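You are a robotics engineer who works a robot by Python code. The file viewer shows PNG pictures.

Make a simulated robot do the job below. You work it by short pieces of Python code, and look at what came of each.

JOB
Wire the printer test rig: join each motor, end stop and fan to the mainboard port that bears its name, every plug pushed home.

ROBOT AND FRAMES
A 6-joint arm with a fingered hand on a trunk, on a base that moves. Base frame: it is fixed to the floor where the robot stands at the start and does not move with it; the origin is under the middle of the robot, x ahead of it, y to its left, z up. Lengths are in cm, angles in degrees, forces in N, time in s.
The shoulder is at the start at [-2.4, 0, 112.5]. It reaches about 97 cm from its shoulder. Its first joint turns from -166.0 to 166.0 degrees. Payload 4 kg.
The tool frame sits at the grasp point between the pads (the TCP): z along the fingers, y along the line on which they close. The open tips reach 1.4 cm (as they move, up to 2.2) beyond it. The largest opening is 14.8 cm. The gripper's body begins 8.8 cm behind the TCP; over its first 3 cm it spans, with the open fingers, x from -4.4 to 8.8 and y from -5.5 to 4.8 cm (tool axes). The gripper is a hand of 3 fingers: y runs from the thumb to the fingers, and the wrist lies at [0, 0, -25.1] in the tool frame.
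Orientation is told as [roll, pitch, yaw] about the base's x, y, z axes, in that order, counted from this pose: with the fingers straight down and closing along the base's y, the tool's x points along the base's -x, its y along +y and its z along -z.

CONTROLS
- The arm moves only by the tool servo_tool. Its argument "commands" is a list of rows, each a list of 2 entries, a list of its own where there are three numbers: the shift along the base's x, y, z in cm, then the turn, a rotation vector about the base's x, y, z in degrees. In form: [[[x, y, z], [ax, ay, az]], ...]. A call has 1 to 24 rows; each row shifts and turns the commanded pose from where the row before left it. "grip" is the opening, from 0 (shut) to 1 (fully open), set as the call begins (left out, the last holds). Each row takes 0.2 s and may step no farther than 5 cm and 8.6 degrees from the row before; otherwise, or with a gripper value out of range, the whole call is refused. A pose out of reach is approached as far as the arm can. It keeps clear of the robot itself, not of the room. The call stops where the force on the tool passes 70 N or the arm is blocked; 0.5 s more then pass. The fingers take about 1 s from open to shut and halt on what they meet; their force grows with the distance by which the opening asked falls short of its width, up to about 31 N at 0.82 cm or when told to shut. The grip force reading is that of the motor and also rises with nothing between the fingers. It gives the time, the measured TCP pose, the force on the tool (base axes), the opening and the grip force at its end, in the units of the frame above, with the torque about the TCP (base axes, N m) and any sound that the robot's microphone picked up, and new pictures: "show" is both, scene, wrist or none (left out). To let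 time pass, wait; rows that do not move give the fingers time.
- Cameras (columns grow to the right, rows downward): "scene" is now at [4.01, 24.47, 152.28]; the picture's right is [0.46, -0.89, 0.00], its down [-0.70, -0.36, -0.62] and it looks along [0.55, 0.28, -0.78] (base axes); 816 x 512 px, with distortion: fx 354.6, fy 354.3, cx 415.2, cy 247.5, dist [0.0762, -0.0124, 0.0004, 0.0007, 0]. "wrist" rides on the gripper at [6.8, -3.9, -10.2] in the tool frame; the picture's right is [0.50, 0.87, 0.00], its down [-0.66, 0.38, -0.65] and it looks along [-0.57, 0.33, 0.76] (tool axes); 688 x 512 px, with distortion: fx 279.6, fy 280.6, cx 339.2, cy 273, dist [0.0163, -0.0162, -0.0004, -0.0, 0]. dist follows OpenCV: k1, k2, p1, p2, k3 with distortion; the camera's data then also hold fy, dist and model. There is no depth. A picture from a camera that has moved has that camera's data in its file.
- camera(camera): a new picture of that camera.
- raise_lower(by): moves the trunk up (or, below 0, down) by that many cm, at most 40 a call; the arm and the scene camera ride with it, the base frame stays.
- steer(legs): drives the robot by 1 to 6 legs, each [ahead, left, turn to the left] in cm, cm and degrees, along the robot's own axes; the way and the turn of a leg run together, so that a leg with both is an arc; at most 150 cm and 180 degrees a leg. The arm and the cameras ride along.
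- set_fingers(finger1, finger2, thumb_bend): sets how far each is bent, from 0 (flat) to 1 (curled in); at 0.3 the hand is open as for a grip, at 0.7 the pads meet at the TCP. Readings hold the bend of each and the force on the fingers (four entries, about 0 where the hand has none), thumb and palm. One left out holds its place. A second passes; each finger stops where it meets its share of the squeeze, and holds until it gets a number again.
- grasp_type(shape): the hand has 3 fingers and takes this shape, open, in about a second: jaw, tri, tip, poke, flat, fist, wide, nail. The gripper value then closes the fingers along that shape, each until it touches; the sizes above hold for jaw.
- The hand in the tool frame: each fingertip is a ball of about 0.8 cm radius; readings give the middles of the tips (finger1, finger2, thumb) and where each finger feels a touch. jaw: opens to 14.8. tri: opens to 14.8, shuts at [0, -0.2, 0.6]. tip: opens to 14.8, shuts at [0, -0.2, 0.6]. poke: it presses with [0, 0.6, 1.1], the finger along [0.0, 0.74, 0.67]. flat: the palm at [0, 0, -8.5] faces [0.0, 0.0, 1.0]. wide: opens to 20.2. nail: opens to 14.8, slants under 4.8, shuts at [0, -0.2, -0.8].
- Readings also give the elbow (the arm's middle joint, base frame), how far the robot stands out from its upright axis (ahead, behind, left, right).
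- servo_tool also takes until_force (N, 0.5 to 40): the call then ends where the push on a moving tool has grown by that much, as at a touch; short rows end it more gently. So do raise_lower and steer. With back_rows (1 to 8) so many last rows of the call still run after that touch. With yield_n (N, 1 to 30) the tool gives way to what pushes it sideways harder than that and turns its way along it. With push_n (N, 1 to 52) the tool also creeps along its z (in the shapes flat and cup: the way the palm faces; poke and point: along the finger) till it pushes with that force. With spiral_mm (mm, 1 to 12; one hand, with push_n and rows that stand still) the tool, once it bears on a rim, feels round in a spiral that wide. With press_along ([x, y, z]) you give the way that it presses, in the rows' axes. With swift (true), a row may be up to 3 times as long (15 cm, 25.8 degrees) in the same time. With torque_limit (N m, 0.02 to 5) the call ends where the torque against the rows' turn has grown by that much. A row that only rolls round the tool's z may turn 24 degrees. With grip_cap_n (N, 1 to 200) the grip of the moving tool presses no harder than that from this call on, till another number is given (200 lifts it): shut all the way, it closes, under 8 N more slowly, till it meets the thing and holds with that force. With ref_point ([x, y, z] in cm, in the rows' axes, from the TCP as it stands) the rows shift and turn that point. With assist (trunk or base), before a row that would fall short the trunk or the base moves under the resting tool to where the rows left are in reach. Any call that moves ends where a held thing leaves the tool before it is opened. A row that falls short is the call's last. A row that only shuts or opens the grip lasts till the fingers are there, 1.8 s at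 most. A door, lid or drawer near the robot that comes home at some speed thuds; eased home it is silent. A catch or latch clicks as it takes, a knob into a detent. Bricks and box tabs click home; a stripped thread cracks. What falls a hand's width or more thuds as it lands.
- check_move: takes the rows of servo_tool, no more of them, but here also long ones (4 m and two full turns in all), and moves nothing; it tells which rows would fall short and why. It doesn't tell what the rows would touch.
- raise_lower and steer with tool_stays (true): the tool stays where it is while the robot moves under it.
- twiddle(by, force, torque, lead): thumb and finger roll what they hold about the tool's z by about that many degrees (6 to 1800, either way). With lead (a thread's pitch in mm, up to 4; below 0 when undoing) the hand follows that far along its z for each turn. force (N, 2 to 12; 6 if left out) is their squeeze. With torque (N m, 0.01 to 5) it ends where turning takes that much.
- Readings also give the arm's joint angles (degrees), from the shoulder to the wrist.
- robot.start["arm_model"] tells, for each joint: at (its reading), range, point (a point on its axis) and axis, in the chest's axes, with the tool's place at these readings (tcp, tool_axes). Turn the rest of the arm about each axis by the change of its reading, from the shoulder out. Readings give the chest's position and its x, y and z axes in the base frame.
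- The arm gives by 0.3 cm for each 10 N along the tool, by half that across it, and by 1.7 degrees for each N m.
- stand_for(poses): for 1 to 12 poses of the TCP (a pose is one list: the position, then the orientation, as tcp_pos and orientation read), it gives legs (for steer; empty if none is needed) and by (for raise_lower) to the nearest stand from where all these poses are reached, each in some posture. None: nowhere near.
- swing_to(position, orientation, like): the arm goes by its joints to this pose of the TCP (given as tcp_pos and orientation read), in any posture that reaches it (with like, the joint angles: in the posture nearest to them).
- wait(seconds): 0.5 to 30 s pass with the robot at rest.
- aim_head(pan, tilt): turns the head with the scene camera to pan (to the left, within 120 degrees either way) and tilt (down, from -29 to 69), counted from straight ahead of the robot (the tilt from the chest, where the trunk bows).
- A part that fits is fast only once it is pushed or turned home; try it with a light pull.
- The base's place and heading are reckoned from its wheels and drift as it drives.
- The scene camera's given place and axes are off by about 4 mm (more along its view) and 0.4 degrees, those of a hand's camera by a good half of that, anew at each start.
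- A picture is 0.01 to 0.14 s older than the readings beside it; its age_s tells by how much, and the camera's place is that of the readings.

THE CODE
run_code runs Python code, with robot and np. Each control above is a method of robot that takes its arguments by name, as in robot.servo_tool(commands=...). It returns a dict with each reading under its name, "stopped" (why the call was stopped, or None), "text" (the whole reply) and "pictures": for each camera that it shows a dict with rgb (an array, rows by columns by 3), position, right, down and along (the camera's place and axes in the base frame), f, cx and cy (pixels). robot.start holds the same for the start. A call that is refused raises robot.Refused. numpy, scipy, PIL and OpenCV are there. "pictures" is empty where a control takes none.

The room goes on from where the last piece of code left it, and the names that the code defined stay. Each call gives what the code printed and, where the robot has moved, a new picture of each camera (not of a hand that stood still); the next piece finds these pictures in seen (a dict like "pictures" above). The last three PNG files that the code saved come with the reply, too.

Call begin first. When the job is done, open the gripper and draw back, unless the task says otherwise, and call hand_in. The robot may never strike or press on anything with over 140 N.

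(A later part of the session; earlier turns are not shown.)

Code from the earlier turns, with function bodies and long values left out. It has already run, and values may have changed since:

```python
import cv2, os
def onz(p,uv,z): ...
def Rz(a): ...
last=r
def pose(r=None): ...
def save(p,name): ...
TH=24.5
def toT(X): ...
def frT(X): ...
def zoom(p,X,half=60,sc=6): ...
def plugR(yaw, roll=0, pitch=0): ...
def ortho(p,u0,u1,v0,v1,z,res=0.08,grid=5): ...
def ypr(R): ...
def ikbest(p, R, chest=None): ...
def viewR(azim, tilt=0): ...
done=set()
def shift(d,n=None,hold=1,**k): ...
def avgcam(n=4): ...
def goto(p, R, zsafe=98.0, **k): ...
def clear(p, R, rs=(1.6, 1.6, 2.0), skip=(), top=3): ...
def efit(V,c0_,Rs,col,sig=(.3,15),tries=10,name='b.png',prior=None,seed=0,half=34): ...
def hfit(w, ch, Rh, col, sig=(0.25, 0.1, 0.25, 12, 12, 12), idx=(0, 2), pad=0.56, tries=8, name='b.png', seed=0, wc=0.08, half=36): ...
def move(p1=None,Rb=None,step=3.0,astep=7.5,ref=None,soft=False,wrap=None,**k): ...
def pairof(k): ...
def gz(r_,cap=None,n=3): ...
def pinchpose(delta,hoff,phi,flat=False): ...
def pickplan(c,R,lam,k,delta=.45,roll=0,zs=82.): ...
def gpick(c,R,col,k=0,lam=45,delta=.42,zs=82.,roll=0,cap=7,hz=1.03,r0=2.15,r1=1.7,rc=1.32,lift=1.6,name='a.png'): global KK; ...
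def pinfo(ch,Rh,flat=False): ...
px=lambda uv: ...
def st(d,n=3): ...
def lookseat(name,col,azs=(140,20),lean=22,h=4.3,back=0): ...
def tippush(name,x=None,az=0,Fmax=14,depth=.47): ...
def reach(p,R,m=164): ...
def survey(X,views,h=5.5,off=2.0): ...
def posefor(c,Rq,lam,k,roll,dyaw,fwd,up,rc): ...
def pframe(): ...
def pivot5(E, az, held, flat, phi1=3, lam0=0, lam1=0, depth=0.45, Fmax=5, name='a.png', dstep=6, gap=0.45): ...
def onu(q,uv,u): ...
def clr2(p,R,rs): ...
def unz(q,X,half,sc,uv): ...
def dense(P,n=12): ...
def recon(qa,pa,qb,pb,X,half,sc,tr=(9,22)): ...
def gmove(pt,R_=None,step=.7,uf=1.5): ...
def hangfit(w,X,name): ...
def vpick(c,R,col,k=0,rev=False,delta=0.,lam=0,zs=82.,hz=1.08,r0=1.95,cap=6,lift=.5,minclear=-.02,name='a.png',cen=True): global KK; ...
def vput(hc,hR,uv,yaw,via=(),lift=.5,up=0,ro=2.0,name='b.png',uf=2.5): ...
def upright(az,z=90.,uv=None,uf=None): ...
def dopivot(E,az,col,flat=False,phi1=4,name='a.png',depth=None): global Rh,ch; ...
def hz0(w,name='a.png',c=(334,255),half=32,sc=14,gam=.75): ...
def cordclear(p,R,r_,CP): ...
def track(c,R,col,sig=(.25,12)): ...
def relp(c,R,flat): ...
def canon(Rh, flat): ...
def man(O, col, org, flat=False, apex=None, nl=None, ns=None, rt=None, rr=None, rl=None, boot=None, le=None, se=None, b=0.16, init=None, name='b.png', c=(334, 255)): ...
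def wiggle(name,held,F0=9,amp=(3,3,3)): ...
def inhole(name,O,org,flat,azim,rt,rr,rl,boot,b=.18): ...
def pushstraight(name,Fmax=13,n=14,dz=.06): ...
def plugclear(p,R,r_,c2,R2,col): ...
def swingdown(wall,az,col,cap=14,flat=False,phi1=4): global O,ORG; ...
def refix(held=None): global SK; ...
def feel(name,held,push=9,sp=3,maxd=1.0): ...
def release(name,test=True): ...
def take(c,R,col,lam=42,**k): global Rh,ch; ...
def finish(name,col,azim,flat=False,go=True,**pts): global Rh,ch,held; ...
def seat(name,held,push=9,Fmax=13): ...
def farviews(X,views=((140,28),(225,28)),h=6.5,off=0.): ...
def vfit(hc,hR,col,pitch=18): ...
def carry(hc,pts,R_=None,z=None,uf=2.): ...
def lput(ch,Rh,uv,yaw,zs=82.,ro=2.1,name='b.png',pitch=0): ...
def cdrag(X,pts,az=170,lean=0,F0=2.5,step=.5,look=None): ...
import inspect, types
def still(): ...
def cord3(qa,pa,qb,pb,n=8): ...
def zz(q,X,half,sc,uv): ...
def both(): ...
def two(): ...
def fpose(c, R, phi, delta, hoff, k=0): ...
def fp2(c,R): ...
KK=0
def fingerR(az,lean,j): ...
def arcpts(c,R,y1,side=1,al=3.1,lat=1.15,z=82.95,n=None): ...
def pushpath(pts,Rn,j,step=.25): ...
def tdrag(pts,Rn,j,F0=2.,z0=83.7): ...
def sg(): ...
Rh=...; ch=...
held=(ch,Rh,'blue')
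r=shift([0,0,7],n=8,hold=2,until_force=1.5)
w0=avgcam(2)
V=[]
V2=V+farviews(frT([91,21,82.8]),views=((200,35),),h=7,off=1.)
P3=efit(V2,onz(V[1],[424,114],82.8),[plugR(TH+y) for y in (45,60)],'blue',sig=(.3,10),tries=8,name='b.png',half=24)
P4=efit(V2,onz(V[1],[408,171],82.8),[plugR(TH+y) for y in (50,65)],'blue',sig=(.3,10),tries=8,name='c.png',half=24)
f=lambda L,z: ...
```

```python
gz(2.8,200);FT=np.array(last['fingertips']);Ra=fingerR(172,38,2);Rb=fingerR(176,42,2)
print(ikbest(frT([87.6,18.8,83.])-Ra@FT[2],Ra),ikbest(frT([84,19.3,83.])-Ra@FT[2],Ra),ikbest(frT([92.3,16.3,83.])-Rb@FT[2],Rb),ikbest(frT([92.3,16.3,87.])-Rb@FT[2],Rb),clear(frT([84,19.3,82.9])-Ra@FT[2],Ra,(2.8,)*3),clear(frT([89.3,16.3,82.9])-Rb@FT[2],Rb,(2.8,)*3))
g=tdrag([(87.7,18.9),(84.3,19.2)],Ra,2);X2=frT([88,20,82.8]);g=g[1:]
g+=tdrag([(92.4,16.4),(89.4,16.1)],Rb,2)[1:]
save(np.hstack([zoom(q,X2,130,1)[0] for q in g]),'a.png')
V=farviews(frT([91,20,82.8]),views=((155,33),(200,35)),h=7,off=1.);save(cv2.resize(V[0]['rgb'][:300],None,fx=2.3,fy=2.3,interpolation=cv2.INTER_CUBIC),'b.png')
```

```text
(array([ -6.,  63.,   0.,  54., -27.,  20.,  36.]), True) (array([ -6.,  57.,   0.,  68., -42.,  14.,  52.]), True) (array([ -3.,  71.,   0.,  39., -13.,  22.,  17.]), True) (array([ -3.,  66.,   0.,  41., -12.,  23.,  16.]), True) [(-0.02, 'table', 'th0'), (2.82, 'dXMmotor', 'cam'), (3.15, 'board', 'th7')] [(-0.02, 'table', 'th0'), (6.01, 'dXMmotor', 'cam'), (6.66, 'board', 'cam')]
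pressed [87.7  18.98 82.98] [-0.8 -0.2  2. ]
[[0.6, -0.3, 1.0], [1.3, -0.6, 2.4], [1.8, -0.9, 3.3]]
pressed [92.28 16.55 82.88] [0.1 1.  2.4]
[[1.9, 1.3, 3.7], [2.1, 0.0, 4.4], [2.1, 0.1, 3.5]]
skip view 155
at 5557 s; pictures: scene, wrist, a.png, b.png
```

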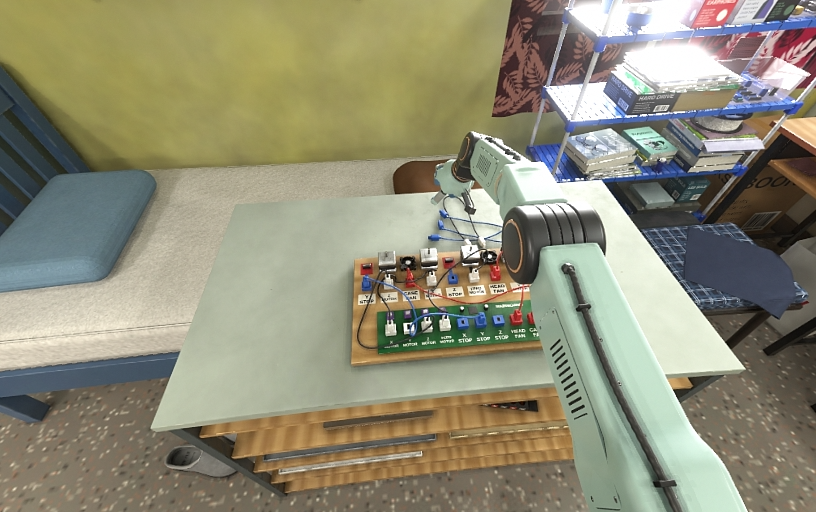

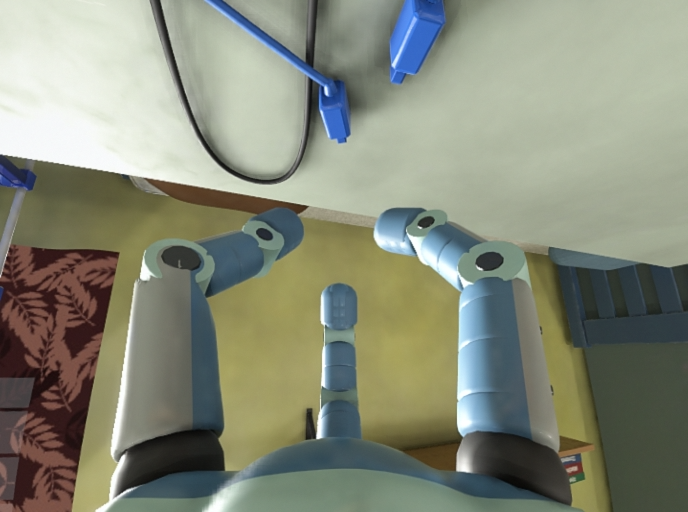

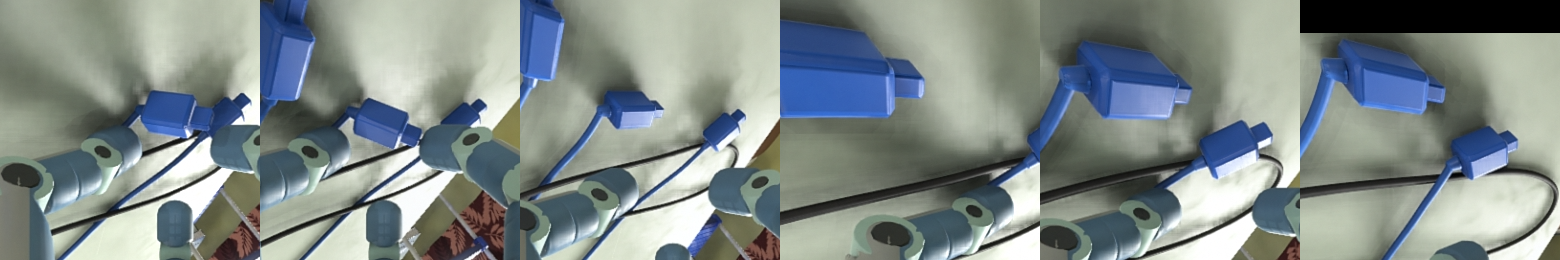

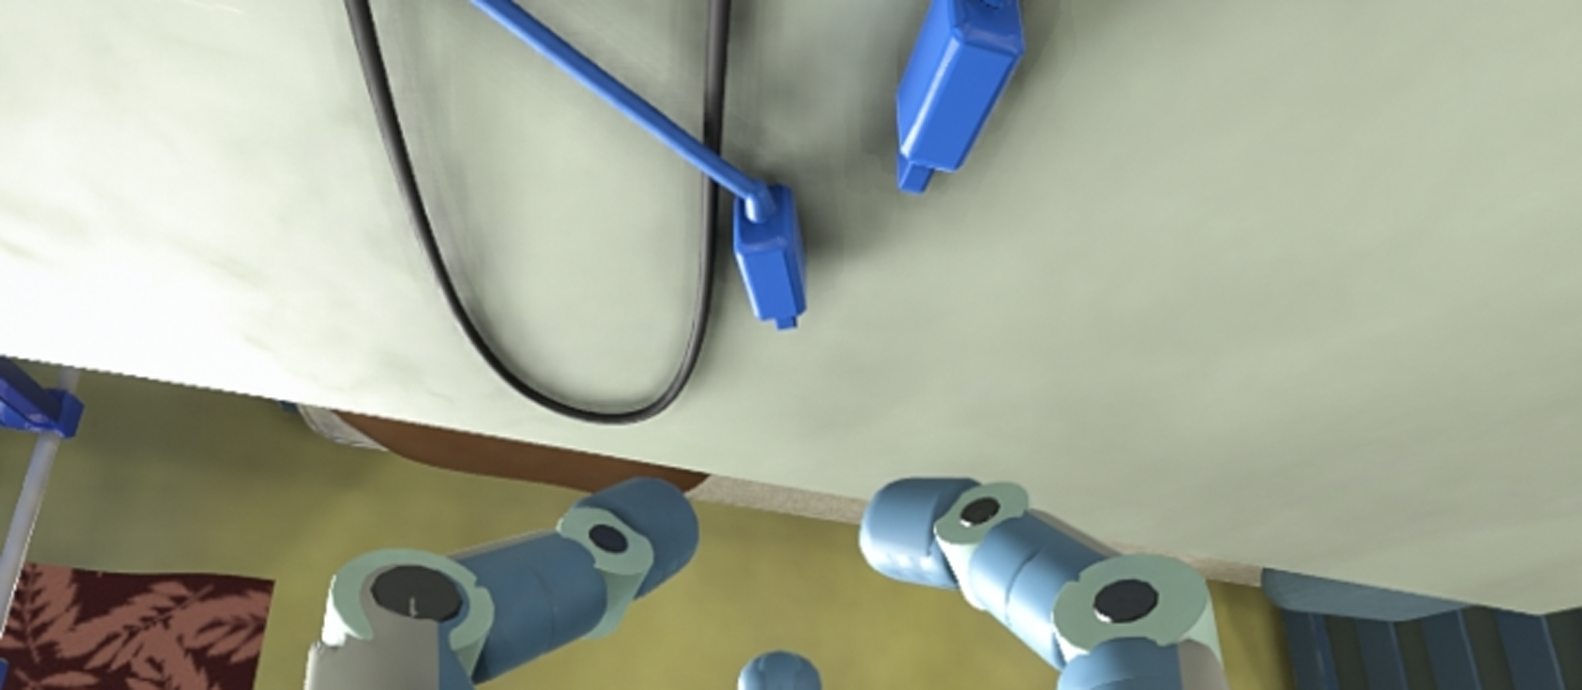

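```python
V+=farviews(frT([88.5,20,82.8]),views=((160,33),),h=7,off=1.)
P4=efit(V,onz(V[0],[335,110],82.8),[plugR(TH+y) for y in (20,35)],'blue',sig=(.3,10),tries=8,name='c.png',half=24);print(toT(P4[0]).round(2),ypr(P4[1]).round())
P3=efit(V,onz(V[0],[417,35],82.8),[plugR(TH+y) for y in (5,20)],'blue',sig=(.3,10),tries=8,name='b.png',half=24);print(toT(P3[0]).round(2),ypr(P3[1]).round())
for lam,ro in ((42,0),(46,0),(42,-6),(42,6)):
    p_,R_=pickplan(*P4,lam,0,roll=ro);print(lam,ro,ikbest(p_,R_),ikbest(p_+[0,0,4],R_),[plugclear(p_+[0,0,.15],R_,r_,*P3,'blue') for r_ in (2.15,1.3)])
```

```text
efit [(-118, [90.57, 19.6, 82.68], [32.0, -1.0, 1.0]), (-117, [90.55, 19.59, 82.69], [32.0, -1.0, 0.0]), (-116, [90.57, 19.59, 82.7], [32.0, -0.0, 0.0])]
[90.57 19.6  82.68] [32. -1.  1.]
efit [(-194, [86.02, 21.14, 82.7], [8.0, -1.0, -1.0]), (-192, [86.03, 21.14, 82.71], [7.0, 1.0, 0.0]), (-192, [86.02, 21.14, 82.73], [7.0, -0.0, 1.0])]
[86.02 21.14 82.7 ] [ 8. -1. -1.]
42 0 (array([  3.,  69.,   0.,  45.,  49.,  31., -11.]), True) (array([ 3., 65.,  0., 48., 46., 32., -9.]), True) [(-0.86, 27), (-0.45, 27)]
46 0 (array([  4.,  68.,   0.,  50.,  62.,  29., -25.]), True) (array([  4.,  63.,   0.,  52.,  59.,  30., -21.]), True) [(-0.99, 27), (-0.53, 27)]
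42 -6 (array([  2.,  67.,   0.,  51.,  50.,  24., -16.]), True) (array([  2.,  62.,   0.,  53.,  46.,  25., -12.]), True) [(-1.12, 27), (-0.59, 27)]
42 6 (array([ 4., 73.,  0., 38., 48., 39., -6.]), True) (array([ 4., 68.,  0., 41., 47., 40., -4.]), True) [(-0.52, 27), (-0.22, 27)]
at 5559 s; pictures: scene, wrist, c.png, b.png
```

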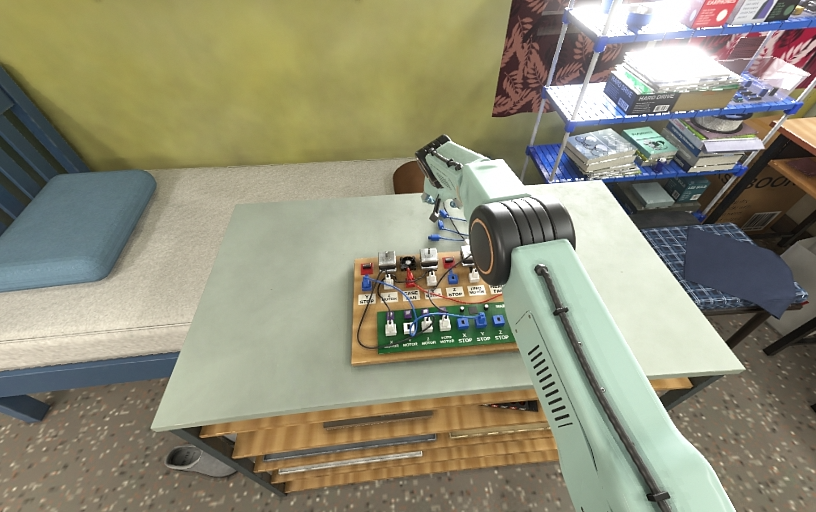

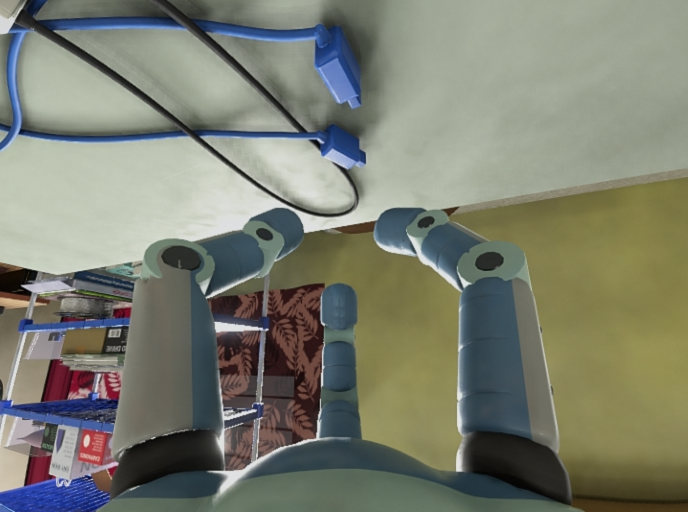

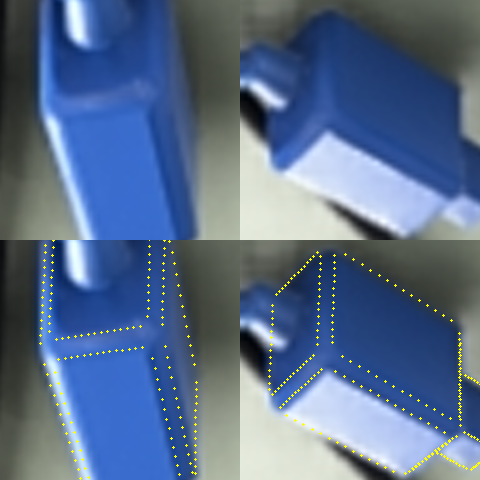

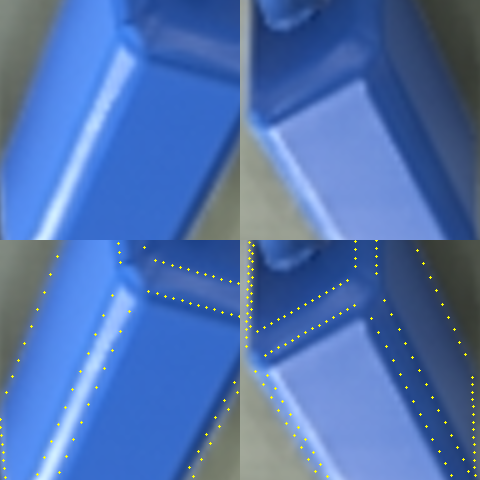

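```python
out=[]
for lam in (32,35,38,42):
  for ro in (0,4,8):
    for dy in (-15,-8,0,8,15):
        p_,R_=pickplan(P4[0],Rz(dy)@P4[1],lam,0,roll=ro);q,ok=ikbest(p_+[0,0,1],R_)
        if ok and q[3]>14: out.append((min(plugclear(p_+[0,0,.15],R_,r_,*P3,'blue')[0] for r_ in (1.85,1.3)),lam,ro,dy,q[3],q[5]))
out.sort(key=lambda x:-(x[0]-.012*abs(x[3])-.015*x[2]));print(*out[:12],sep='\n')
```

```text
(0.2, 32, 8, -15, np.float64(31.0), np.float64(42.0))
(0.11, 35, 8, -15, np.float64(39.0), np.float64(35.0))
(0.04, 32, 4, -15, np.float64(35.0), np.float64(38.0))
(-0.06, 35, 8, -8, np.float64(31.0), np.float64(43.0))
(-0.1, 32, 0, -15, np.float64(38.0), np.float64(35.0))
(0.02, 38, 8, -15, np.float64(45.0), np.float64(30.0))
(-0.05, 35, 4, -15, np.float64(42.0), np.float64(32.0))
(-0.16, 32, 4, -8, np.float64(28.0), np.float64(45.0))
(-0.17, 35, 0, -15, np.float64(45.0), np.float64(28.0))
(-0.12, 38, 4, -15, np.float64(47.0), np.float64(26.0))
(-0.15, 38, 8, -8, np.float64(39.0), np.float64(37.0))
(-0.26, 38, 8, 0, np.float64(25.0), np.float64(48.0))
at 5559 s; pictures: none, as the robot has not moved
```

```python
src=inspect.getsource(gpick).replace("name='a.png'):","name='a.png',dyaw=0):").replace("Rg=vR2(yw+180,lam,k,roll)","Rg=vR2(yw+180+dyaw,lam,k,roll)");exec(src.replace('def gpick','def gpick2'))
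def take2(c,R,col,lam=42,**k):
    global ch,Rh
    gpick2(c,R,col,k=0,lam=lam,**k)
    ch,Rh=pinchpose(.48,.25,88-lam);ch,Rh=hfit(avgcam(),ch,Rh,col,sig=(.15,.15,.15,8,8,8),idx=pairof(KK),pad=.6);print(np.round(pinfo(ch,Rh),2))
take2(P4[0],plugR(TH+32),'blue',lam=33,roll=6,dyaw=-13,r0=1.92,hz=1.1,delta=.35)
```

```text
clear [(0.21, 'table', 'f20'), (8.32, 'dFMmotor', 'body'), (8.99, 'dFMshaft', 'body')]
recen [ 0.14 -0.11] 0.5 -55.4
height 1.26 tips [[1.38, -0.02, 0.6], [-0.75, 1.42, 0.5], [-0.79, -1.4, 0.55]] touch [] ff [0.0, 0.1, 0.3] gf 0.1 F [-0.4 -0.1  1.3]
tips [[0.9, -0.01, 0.48], [-0.56, 1.25, 0.49], [-0.71, -1.23, 0.59]] touch [[0.58, 0.16, 1.01], [-0.55, 0.64, 0.49], [-0.52, -0.61, 0.44]] ff [2.3, 3.1, 3.8] gf 5.1 F [-0.2 -0.1  1.2]
tips [[0.9, -0.01, 0.48], [-0.56, 1.25, 0.49], [-0.71, -1.23, 0.59]] touch [[0.51, 0.26, 1.09], [-0.6, 0.61, 0.57], [-0.59, -0.57, 0.46]] ff [1.5, 3.3, 3.5] gf 4.9 F [-0.2 -0.4 -0.2]
-18.6 {'c': [-0.61, -0.0, 1.06], 'phi': 54.2, 'yaw': -6.4, 'roll': -9.2}
-18.5 {'c': [-0.61, 0.01, 1.07], 'phi': 53.8, 'yaw': -6.3, 'roll': -9.2}
-18.3 {'c': [-0.64, 0.04, 1.12], 'phi': 53.8, 'yaw': -6.2, 'roll': -9.0}
pinch in plug [[-0.43, -1.27, 0.29], [-0.22, 1.19, 0.52]]
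[ 0.32  0.41 54.55]
at 5577 s; pictures: scene, wrist, a.png, b.png
```

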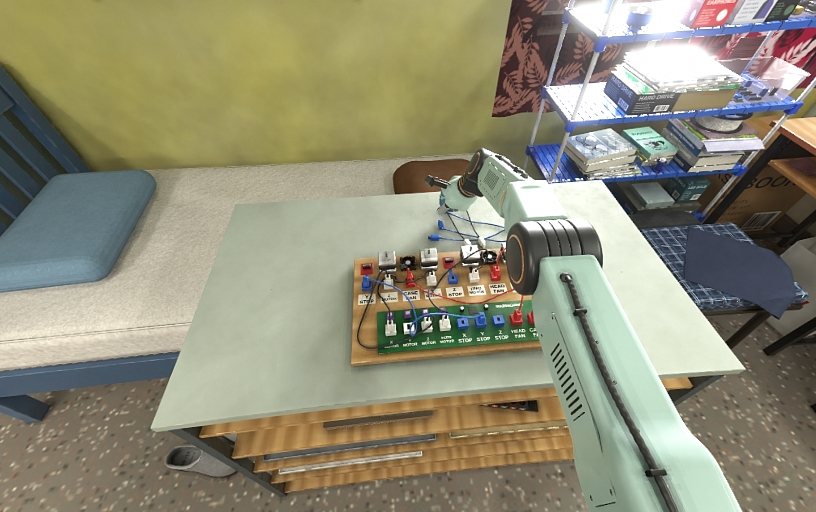

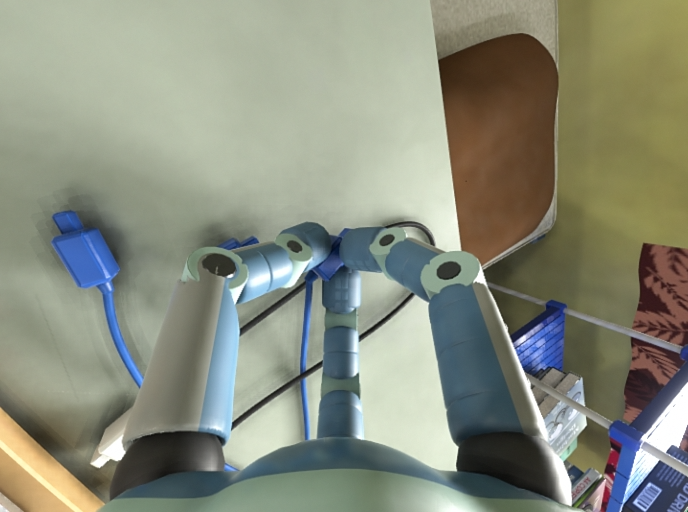

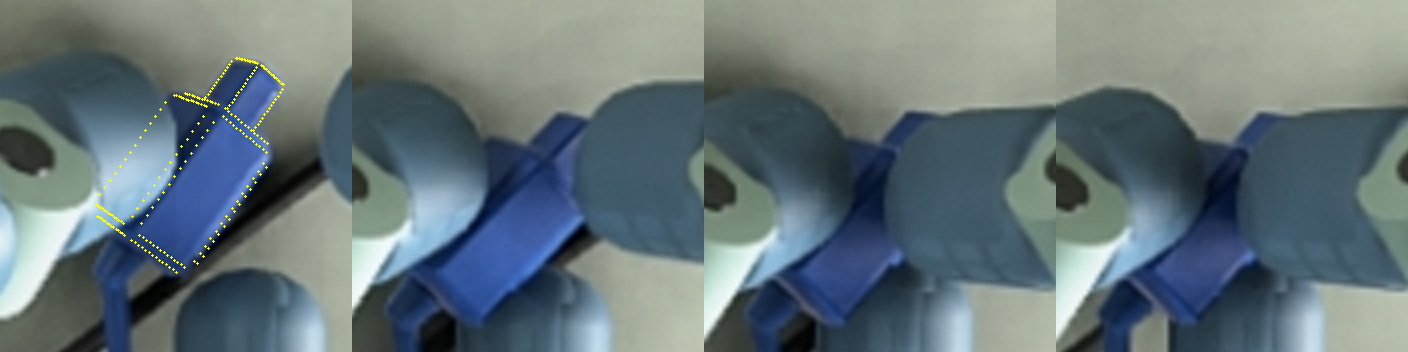

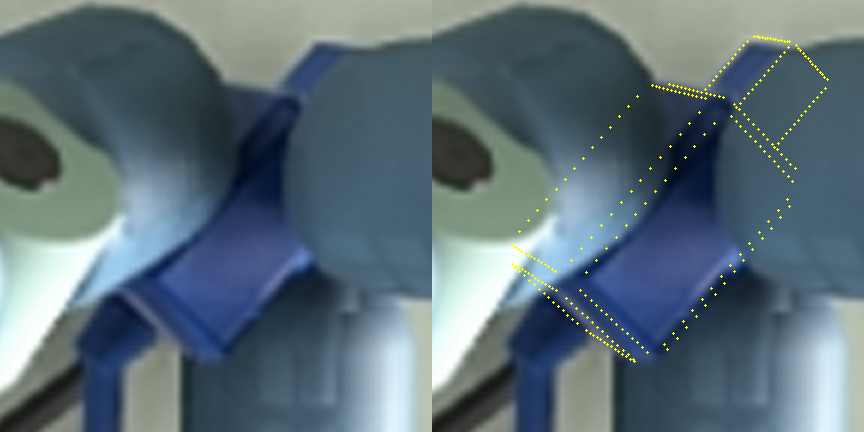

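```python
import inspect
names=[k for k,v in globals().items() if callable(v) and getattr(v,'__module__',None)=='__main__' or (callable(v) and hasattr(v,'__code__') and v.__code__.co_filename.startswith('<'))]
out=[]
for k in names:
    try: out.append(k+str(inspect.signature(globals()[k])))
    except Exception as e: out.append(k)
print('\n'.join(out))
```

```text
insert2(name, ch, Rh, col, side=1, touch=True, offs=((0, 0), (0.13, 0), (-0.13, 0), (0, 0.12), (0, -0.12), (0.26, 0), (-0.26, 0), (0.13, 0.13), (0.13, -0.13), (-0.13, 0.13), (-0.13, -0.13)))
gpick2(c, R, col, k=0, lam=45, delta=0.42, zs=82.0, roll=0, cap=7, hz=1.03, r0=2.15, r1=1.7, rc=1.32, lift=1.6, name='a.png', dyaw=0)
at 5577 s; pictures: none, as the robot has not moved
```

```python
import types
out=[]
for k,v in list(globals().items()):
    if isinstance(v,types.FunctionType) and not k.startswith('_'):
        try: out.append(k+str(inspect.signature(v)))
        except Exception as e: out.append(k)
print('\n'.join(out))
```

```text
6, z=82.85)
locate(V, X, yawT, col, rolls=(0, 45, 90, -45), prior=<function tableprior at 0x7f9dc5209b20>, name='b.png', z=82.85)
nudge(c, Rp, phi=48)
descend(c, Rp, phi, delta, flat=False, f2=0.58)
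minimize(fun, x0, args=(), method=None, jac=None, hess=None, hessp=None, bounds=None, constraints=(), tol=None, callback=None, options=None)
map_coordinates(input, coordinates, output=None, order=3, mode='constant', cval=0.0, prefilter=True)
edgepts(p, c, R, dim, rb=0.13, n=9, nose=True)
handfit(w, c0, R0_, col, sig=(0.25, 0.15, 0.3, 10, 5, 5), tries=14, seed=0)
pinchprior(phi, delta=0.55, hoff=0.45, flat=False)
showhand(w, c, R, col, name='a.png')
sockpoly(X, hu=0.33, hv=0.3)
plug_seen(w, ch, Rh)
showins(w, ch, Rh, tgt, col, half=50, sc=6)
shift(d, n=None, hold=1, **k)
texts(r)
probe(maxd, step=0.1, lim=1.5, verbose=True)
fixdepth(ch, Rh, dz)
mf(r=None)
drive(du, dv, **k)
grab(c, Rp, phi=44, delta=0.5, f2=0.58, sq=0.016)
boardpt(u, v, z)
pivot(E, az, phi0, phi1=-6, ell=2.3, depth=0.45, pre=True)
relocalize(w=None)
close3(cap=18)
hover(name, ch, Rh, col, azim, h=2.0, flat=False, name_='b.png')
refit(w, ch, Rh, col)
insert(name, ch, Rh, col, side=1, touch=True)
release(name, test=True)
totool(w, c, R)
tshift(e3, s_, z, **k)
place_corner(E, azn, ch, Rh, half_h=0.775, over=0.3)
onplane(w, c, R, z)
seeplug(w, c, R, col, zc, sig=(0.2, 0.2, 0.15, 3, 6, 4), name='b.png')
regrip(c, Rp, phi=42, delta=0.5, hoff=-0.1, flat=False)
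tocorner(E, azn, ch, Rh, col, flat=False)
widefit(w, c, yaws, col, zc, rolls=(0,), name='b.png')
mk(tip, phi, yaw, roll, flat=False)
surfprior(zs)
touchdown(maxd=1.0, step=0.08, lim=1.0)
around(c, Rp, phi, zs, delta=0.4, flat=False, f2=0.63, roll=2.0)
pinch(flat=False, up=1.5, name='a.png', b2=None)
fgB2(p)
touches(n=5)
silfit(w, c0, R0_, col, sig=(0.25, 0.15, 0.3, 10, 6, 8), tch=None, starts=(-10, 0, 10), name='a.png', flat=False)
insert2(name, ch, Rh, col, side=1, touch=True, offs=((0, 0), (0.13, 0), (-0.13, 0), (0, 0.12), (0, -0.12), (0.26, 0), (-0.26, 0), (0.13, 0.13), (0.13, -0.13), (-0.13, 0.13), (-0.13, -0.13)))
quiet(f, *a, **k)
bevel_edges(dim, bv=0.13)
bpts(p, c, R, col, n=8)
gradmaps(w, col)
ecost(p, G, c, R, col, k=3.0)
showb(p, c, R, col, half=36, sc=6, X=None, marks=())
bfit(w, c0, R0_, col, sig=(0.2, 0.15, 0.25, 10, 6, 12), tries=16, flat=False, name='a.png', seed=0)
polish(p, G, c, R, col, sg=(0.06, 0.06, 0.06, 2, 2, 2))
gnames(code)
guard()
cornerpix(w, E)
Pof(w)
look2(X, az, col, rolls=(0, 90, 45, -45), yaw=None, zs=82.0, h=6.5, name='b.png')
tovert(P, az, via=None)
pivot2(E, az, phi0, phi1=5, ell=2.3, depth=0.38, lean=5, name='b.png')
upr(Rh, flat)
zpix(q, X, half, sc, xy)
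meet(rays)
TCP(w)
un(x)
resf(x)
avgcam(n=4)
meas(name, ch, Rh, col='white')
tiltR(tu, tv)
lowK(ch, Rh, R, col)
seenpt(name, K, held=None, upd_=True)
stp(d, n=4)
goK(name, K, tgt, held, tol=(0.04, 0.07, 0.1), it=4)
rstep(d, rot, K, n=3)
step2(rot, K, name, fz=2.0, lat=(0, 0), d0=(0, 0, 0), ks=0.06)
resf2(x)
seated(name, depth, tilt=(0, 0))
fitseat(name, V, col, d0=(0.4, 0.6, 0.8), name_='b.png')
flatprior(roll, zs=82.0)
setdown(b=0.625)
scenept(X, half=60, sc=6, name='c.png')
obstacles(extra=())
clear(p, R, rs=(1.6, 1.6, 2.0), skip=(), top=3)
COLOF(n)
handmask(p, held=None)
eloc(p, held=None, show=False, rng=(9, 3.5, 2.5))
soft(name, K, held, rot=(0, 0, 0), fz=0.7, lat=(0, 0), ks=0.07, kz=0.06, d0=(0, 0, 0), n=4)
mouthfit(w, name, S, col, flat, c0_, R0_, name_='a.png')
aligned(w, held=None)
efit(V, c0_, Rs, col, sig=(0.3, 15), tries=10, name='b.png', prior=None, seed=0, half=34)
straddle(c, Rp, lean, zs, delta=0.45, flat=False, rev=False, f2=0.84, up=0.03, roll=0.0, fix=None, dyaw=0.0, minclear=0.1, b=None, side=0.0, col=None)
centre(w, c, R, col, name='b.png')
turn(P, azs, lean=0)
shaft(nm)
circ(X, r_=0.25)
mark(w, X, polys, half=50, sc=6)
boardfix(held=None)
chain(a)
fn(x)
radii()
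pivot3(E, az, phi0, phi1, ell=2.2, depth=0.45, lean=0, Pv=None, name='b.png', stand=1.0)
zt(V, X, half, sc, pts)
reset(r_=2.3)
straddle2(c, Rp, lean, zs, col, delta=0.45, hz=1.1, flat=False, rev=False, f2=0.84, roll=0.0, fix=None, dyaw=0.0, minclear=0.1, b=None, side=0.0, cen=True)
fmask(p, grow=0.12)
boxsd(X, c, R, col, bev=0.12)
hfit(w, ch, Rh, col, sig=(0.25, 0.1, 0.25, 12, 12, 12), idx=(0, 2), pad=0.56, tries=8, name='b.png', seed=0, wc=0.08, half=36)
levelR(Rh, yaw)
putdown(ch, Rh, uv, yaw, zs=82.0, flat=False, b=0.615, lift=1.0)
survey(X, views, h=5.5, off=2.0)
pinchpose(delta, hoff, phi, flat=False)
pinch2(flat=False, b=(0.687, 0.686), up=1.0, name='a.png')
pframe()
vR(az, lam, Fp)
seenT(K, held=None)
holding()
pivot4(E, az, held, phi0=90, phi1=0, lam0=-20, lam1=0, ell=2.05, off=-0.05, depth=0.42, Fmax=5, fix=True, name='a.png', dstep=6)
baseuv()
stand(poses, umax=9.5, vr=(-20, 75), go=True, keep=None, q0=None)
PP(X, az, lam)
gfit(w, c0_, col, Rs=None, idx=(0, 2), N=6000, tries=14, name='b.png', half=36, sp=0.3, seed=0, wc=0.15, ws=0.05, ang=25)
cur()
VH(k)
vR2(az, lam, k, roll=0)
pairof(k)
Pk(k)
seenW(K)
fk_(k, r=None)
gz(r_, cap=None, n=3)
refix(held=None)
firm(cap)
above(name, held, azim, flat=False, h=0.3, name_='b.png', zs=None, dyaw=0)
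feel(name, held, push=9, sp=3, maxd=1.0)
letgo(name, test=True, up=4.5, ro=1.85)
findp(V, X, col, yaws, rolls=(0, 90), pitches=(0,), sig=(0.15, 10), name='b.png', tries=7, z=82.8)
pickplan(c, R, lam, k, delta=0.45, roll=0, zs=82.0)
recen(c, R, col, lock=True)
gpick(c, R, col, k=0, lam=45, delta=0.42, zs=82.0, roll=0, cap=7, hz=1.03, r0=2.15, r1=1.7, rc=1.32, lift=1.6, name='a.png')
pinfo(ch, Rh, flat=False)
dopivot(E, az, col, flat=False, phi1=4, name='a.png', depth=None)
hfit2(ch, Rh, col, sig=(0.15, 0.12, 0.15, 7, 8, 7), tries=8, name='b.png', seed=0, half=36, nt=6, wt=0.04, we=1.5, verbose=True)
hobs(nt=6)
vismask(w, col)
hfit3(ch, Rh, col, O=None, sig=(0.15, 0.1, 0.15, 6, 9, 6), tries=10, name='b.png', seed=0, half=36, we=1.5, tipx=None, top=False, nshow=2)
px(uv)
mfit(b, hh=0.8, show=False)
pushhome(name, held, Fmax=13, n=14, dz=0.08)
lookseat(name, col, azs=(140, 20), lean=22, h=4.3, back=0)
tippush(name, x=None, az=0, Fmax=14, depth=0.47)
reach(p, R, m=164)
posefor(c, Rq, lam, k, roll, dyaw, fwd, up, rc)
pivot5(E, az, held, flat, phi1=3, lam0=0, lam1=0, depth=0.45, Fmax=5, name='a.png', dstep=6, gap=0.45)
onu(q, uv, u)
clr2(p, R, rs)
unz(q, X, half, sc, uv)
dense(P, n=12)
recon(qa, pa, qb, pb, X, half, sc, tr=(9, 22))
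gmove(pt, R_=None, step=0.7, uf=1.5)
hangfit(w, X, name)
both()
vpick(c, R, col, k=0, rev=False, delta=0.0, lam=0, zs=82.0, hz=1.08, r0=1.95, cap=6, lift=0.5, minclear=-0.02, name='a.png', cen=True)
vput(hc, hR, uv, yaw, via=(), lift=0.5, up=0, ro=2.0, name='b.png', uf=2.5)
lput(ch, Rh, uv, yaw, zs=82.0, ro=2.1, name='b.png', pitch=0)
upright(az, z=90.0, uv=None, uf=None)
hz0(w, name='a.png', c=(334, 255), half=32, sc=14, gam=0.75)
man(O, col, org, flat=False, apex=None, nl=None, ns=None, rt=None, rr=None, rl=None, boot=None, le=None, se=None, b=0.16, init=None, name='b.png', c=(334, 255))
cordclear(p, R, r_, CP)
track(c, R, col, sig=(0.25, 12))
relp(c, R, flat)
canon(Rh, flat)
wiggle(name, held, F0=9, amp=(3, 3, 3))
inhole(name, O, org, flat, azim, rt, rr, rl, boot, b=0.18)
pushstraight(name, Fmax=13, n=14, dz=0.06)
plugclear(p, R, r_, c2, R2, col)
swingdown(wall, az, col, cap=14, flat=False, phi1=4)
seat(name, held, push=9, Fmax=13)
take(c, R, col, lam=42, **k)
finish(name, col, azim, flat=False, go=True, **pts)
farviews(X, views=((140, 28), (225, 28)), h=6.5, off=0.0)
vfit(hc, hR, col, pitch=18)
carry(hc, pts, R_=None, z=None, uf=2.0)
cdrag(X, pts, az=170, lean=0, F0=2.5, step=0.5, look=None)
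still()
cord3(qa, pa, qb, pb, n=8)
zz(q, X, half, sc, uv)
two()
fpose(c, R, phi, delta, hoff, k=0)
fp2(c, R)
fingerR(az, lean, j)
arcpts(c, R, y1, side=1, al=3.1, lat=1.15, z=82.95, n=None)
pushpath(pts, Rn, j, step=0.25)
tdrag(pts, Rn, j, F0=2.0, z0=83.7)
gpick2(c, R, col, k=0, lam=45, delta=0.42, zs=82.0, roll=0, cap=7, hz=1.03, r0=2.15, r1=1.7, rc=1.32, lift=1.6, name='a.png', dyaw=0)
take2(c, R, col, lam=42, **k)
at 5577 s; pictures: none, as the robot has not moved
```

```python
print('\n'.join(out[:len(out)-170]))
from PIL import Image
s=robot.camera(camera='scene')['pictures']['scene']; w=robot.camera(camera='wrist')['pictures']['wrist']
Image.fromarray(s['rgb']).resize((1632,1024),Image.LANCZOS).save('a.png')
Image.fromarray(w['rgb']).resize((1376,1024),Image.LANCZOS).save('b.png')
```

```text
crop(p, x0, y0, x1, y1, sc, name)
Kmat(p)
Rcam(p)
ray(p, uv)
onz(p, uv, z)
proj(p, X)
tri(obs)
A(x, y)
B(x, y)
o2R(o)
R2o(R)
rv(v)
Rz(a)
unit(v)
upd(r)
pose(r=None)
sv(rows, **k)
mkrows(p0, Ra, p1, Rb, step=3.0, astep=7.0)
brief(r=None)
goto(p, R, zsafe=98.0, **k)
chk(p1, Rb, p0=None)
cam(c)
save(p, name)
toT(X)
frT(X)
look(T, R, name=None, **k)
zoom(p, X, half=60, sc=6)
least_squares(fun, x0, jac='2-point', bounds=(-inf, inf), method='trf', ftol=1e-08, xtol=1e-08, gtol=1e-08, x_scale=None, loss='linear', f_scale=1.0, diff_step=None, tr_solver=None, tr_options=None, jac_sparsity=None, max_nfev=None, verbose=0, args=(), kwargs=None, callback=None, workers=None)
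zp(i, x, y)
plugR(yaw, roll=0, pitch=0)
f(L, z)
fk_chest(q)
fk(q, r=None)
TR(yaw, tiltvec=(0, 0, 0))
rect(p, cT, half=1.6, res=0.04, z=None)
hole(p, cT)
camfix(p, x)
board(b)
f2(x)
frompose(p, w=1.0)
wcam()
toolcam(p)
pin(uv, az, off)
ortho(p, u0, u1, v0, v1, z, res=0.08, grid=5)
sdpoly(P, pts)
pscale(p, X)
plug_sd(p, c, R, dim, P, rb=0.14, rn=0.07)
fgmap(rgb, col)
fitplug(obs, c0, R0_, col, dim=None, freedim=False, prior=None, iters=3, fg=None, verbose=True)
overlay(p, plugs, X=None, half=45, sc=6, marks=())
ypr(R)
ik(p, R, q0, chest=None)
shifted(du, dv)
ikbest(p, R, chest=None)
handR(z, e3)
graspR(Rp, phi)
handpts(rs=(1.6, 1.6, 1.6))
lowest(p, R, rs=(1.6, 1.6, 1.6))
Pw()
path(p0, Ra, p1, Rb, wrap=0, step=3.0, astep=7.5, ref=None)
feasible(W, q0=None)
torows(W)
runrows(rows, **k)
move(p1=None, Rb=None, step=3.0, astep=7.5, ref=None, soft=False, wrap=None, **k)
wlook(p, R, **k)
viewR(azim, tilt=0)
fing(r=None)
handzoom(p, half=60, sc=5)
Rfrom(n, h)
sg()
aim(X)
handplug(phi, e3, s_, z, yaw=0, roll=0)
hdesc(c, R)
intool(p, pose_)
fgred(p)
st(d, n=3)
hprior(c0, phi0, sphi=10, sz=0.15)
insR(Rh, azim=180, dyaw=0)
localize(p, mask, free_z=False, show=True)
tipT(ch, Rh, col='red')
manfit(w, sil, ridge, c0, Rh0, col, half=35, sc=10, sz=0.15)
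tip_seen(w, ch, Rh, col)
swing(p, R, q=None)
tableprior(c, R, d)
findplug(V, T, yaw, col, rolls=(0, 45, 90, 135), fg=None, masks=None, zprior=<function tableprior at 0x7f9dc5209b20>)
r2g(r_)
pickpose(c, yawT, phi, delta, hP=1.1, rP=1.45)
fgR(p)
sf(**k)
r2b(r_)
Pnow()
arcP(phi, rad=1.95, hoff=0.0)
fgB(p)
fgW(p)
fingermask(p, grow=0.22)
recentre(V, X, col, rad=1.6, z=82.85)
locate(V, X, yawT, col, rolls=(0, 45, 90, -45), prior=<function tableprior at 0x7f9dc5209b20>, name='b.png', z=82.85)
nudge(c, Rp, phi=48)
descend(c, Rp, phi, delta, flat=False, f2=0.58)
minimize(fun, x0, args=(), method=None, jac=None, hess=None, hessp=None, bounds=None, constraints=(), tol=None, callback=None, options=None)
map_coordinates(input, coordinates, output=None, order=3, mode='constant', cval=0.0, prefilter=True)
edgepts(p, c, R, dim, rb=0.13, n=9, nose=True)
handfit(w, c0, R0_, col, sig=(0.25, 0.15, 0.3, 10, 5, 5), tries=14, seed=0)
pinchprior(phi, delta=0.55, hoff=0.45, flat=False)
showhand(w, c, R, col, name='a.png')
sockpoly(X, hu=0.33, hv=0.3)
plug_seen(w, ch, Rh)
showins(w, ch, Rh, tgt, col, half=50, sc=6)
shift(d, n=None, hold=1, **k)
texts(r)
probe(maxd, step=0.1, lim=1.5, verbose=True)
fixdepth(ch, Rh, dz)
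mf(r=None)
drive(du, dv, **k)
grab(c, Rp, phi=44, delta=0.5, f2=0.58, sq=0.016)
boardpt(u, v, z)
pivot(E, az, phi0, phi1=-6, ell=2.3, depth=0.45, pre=True)
relocalize(w=None)
close3(cap=18)
at 5577 s; pictures: a.png, b.png
```

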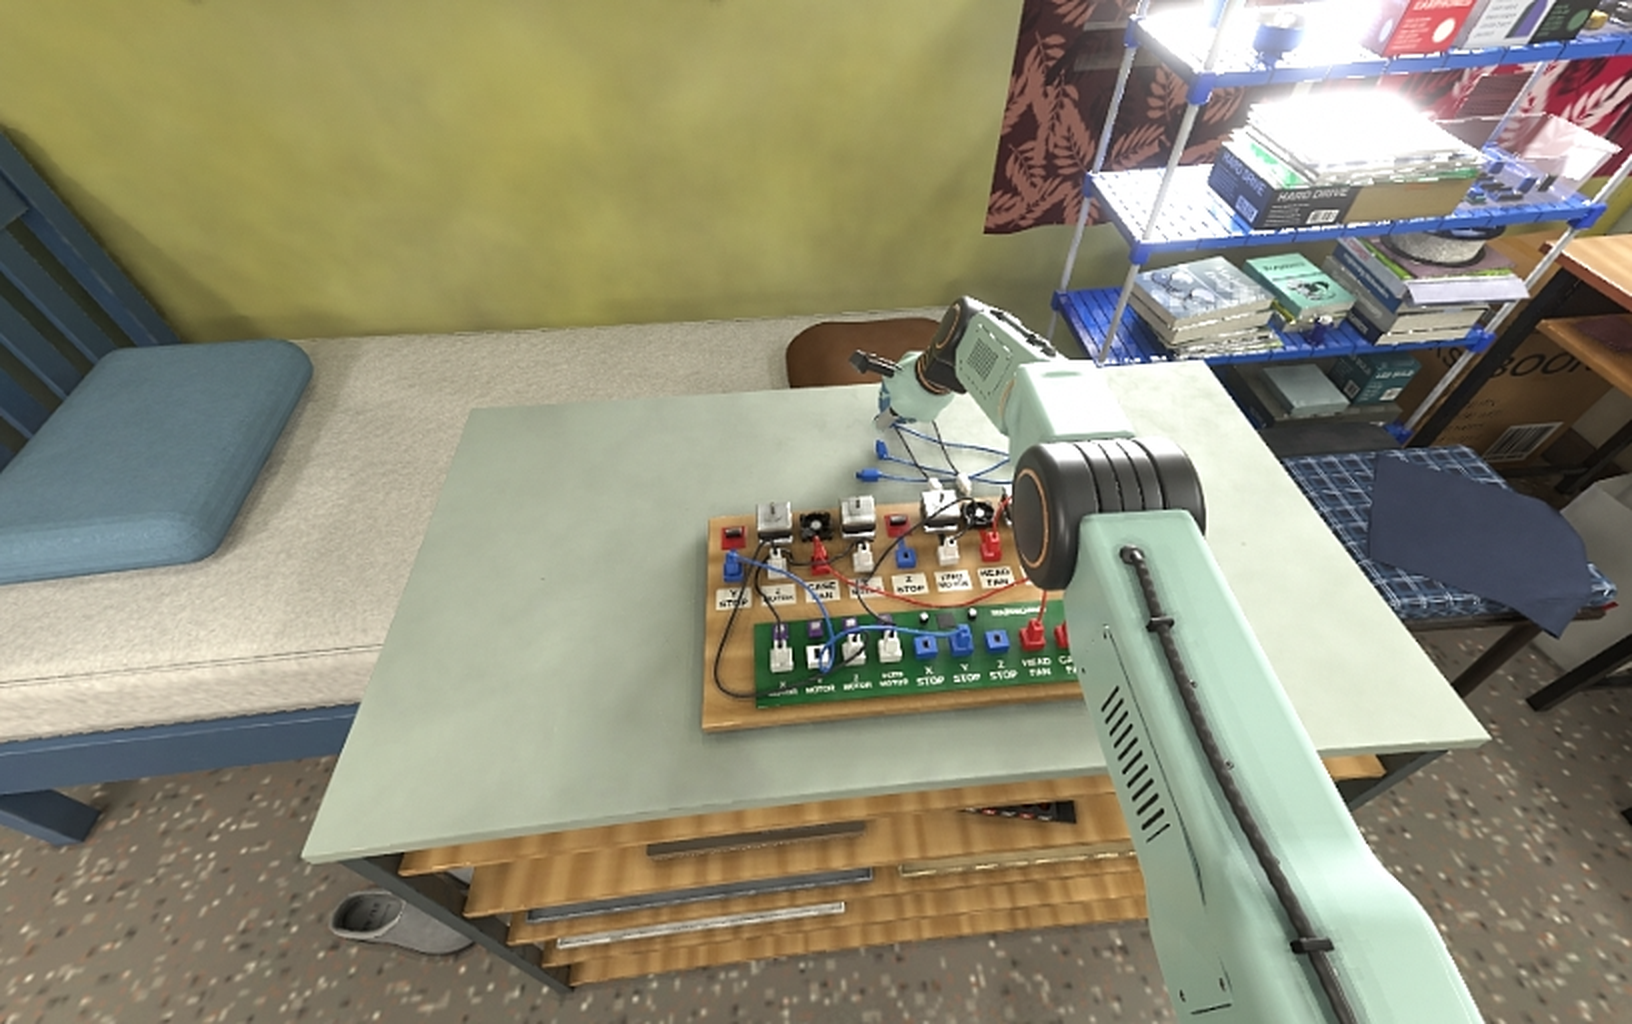

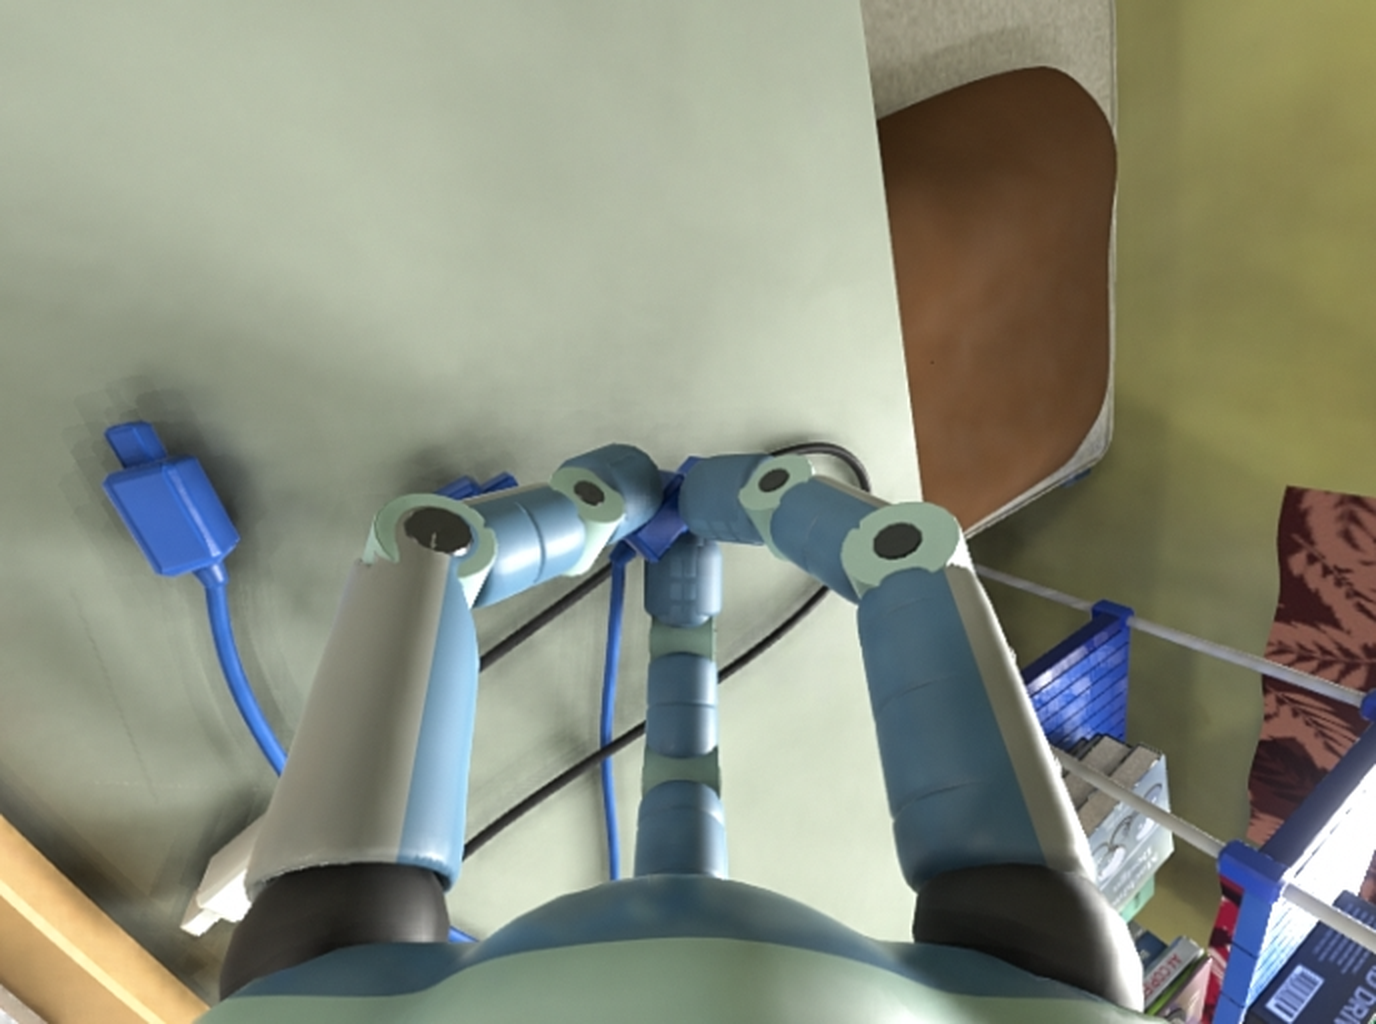

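```python
still();p_,R_=pose();print(toT(p_+R_@ch).round(1),ypr(R_@Rh).round())
P4=lput(ch,Rh,(92.3,15.6),15)
still();gz(2.8,200)
shift([0,0,3],n=3,hold=3)
w=avgcam(2);save(ortho(w,72,102,-2,30,82.3,res=.035),'a.png')
```

```text
Traceback (most recent call last):
  File "code576", line 1, in <module>
    still();p_,R_=pose();print(toT(p_+R_@ch).round(1),ypr(R_@Rh).round())
    ~~~~~^^
  File "code477", line 1, in still
    def still(): sv([Z]*3);print(toT(pose()[0]).round(1),mf().round(1),last['finger forces'],np.round(last['joint angles']))
                 ~~^^^^^^^
  File "code135", line 7, in sv
    def sv(rows,**k): guard();return upd(robot.servo_tool(commands=rows,**k))
                      ~~~~~^^
  File "code135", line 6, in guard
    if bad: globals().update({k:_PROT[k] for k in bad});raise Halt('constants were overwritten and restored: %s'%bad)
                                                        ^^^^^^^^^^^^^^^^^^^^^^^^^^^^^^^^^^^^^^^^^^^^^^^^^^^^^^^^^^^^^
Halt: constants were overwritten and restored: ['names']
at 5577 s; pictures: none, as the robot has not moved
```

```python
print(names);still();p_,R_=pose();print(toT(p_+R_@ch).round(1),ypr(R_@Rh).round())
P4=lput(ch,Rh,(92.3,15.6),15)
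still();gz(2.8,200)
shift([0,0,3],n=3,hold=3)
w=avgcam(2);save(ortho(w,72,102,-2,30,82.3,res=.035),'a.png')
```

```text
['pXM', 'pYM', 'pZM', 'pFM', 'pXS', 'pYS', 'pZS', 'pHF', 'pCF', 'dYS', 'dZM', 'dCF', 'dXM', 'dZS', 'dFM', 'dHF', 'dYM', 'dXS']
[90.7 19.4 85.7] [-0.3 -0.2  0. ] [1.5, 3.3, 0.0, 0.0, 3.6, 0.0] [ 1. 72.  0. 33. 25. 41. 27.]
[90.7 19.5 84.5] [26.  2. -3.]
clear [(-0.06, 'table', 'f20'), (8.88, 'dFMmotor', 'body'), (9.54, 'board', 'body')]
down 3 [-0.2 -0.1  1.2] [92.19 15.52 82.99] [15.  0. -0.]
[92.2 15.5 86.7] [-0.2 -0.   0. ] [0.0, 0.0, 0.0, 0.1, 0.0, 0.1] [ 3. 72.  0. 31. 24. 39. 36.]
at 5591 s; pictures: scene, wrist, b.png, a.png
```

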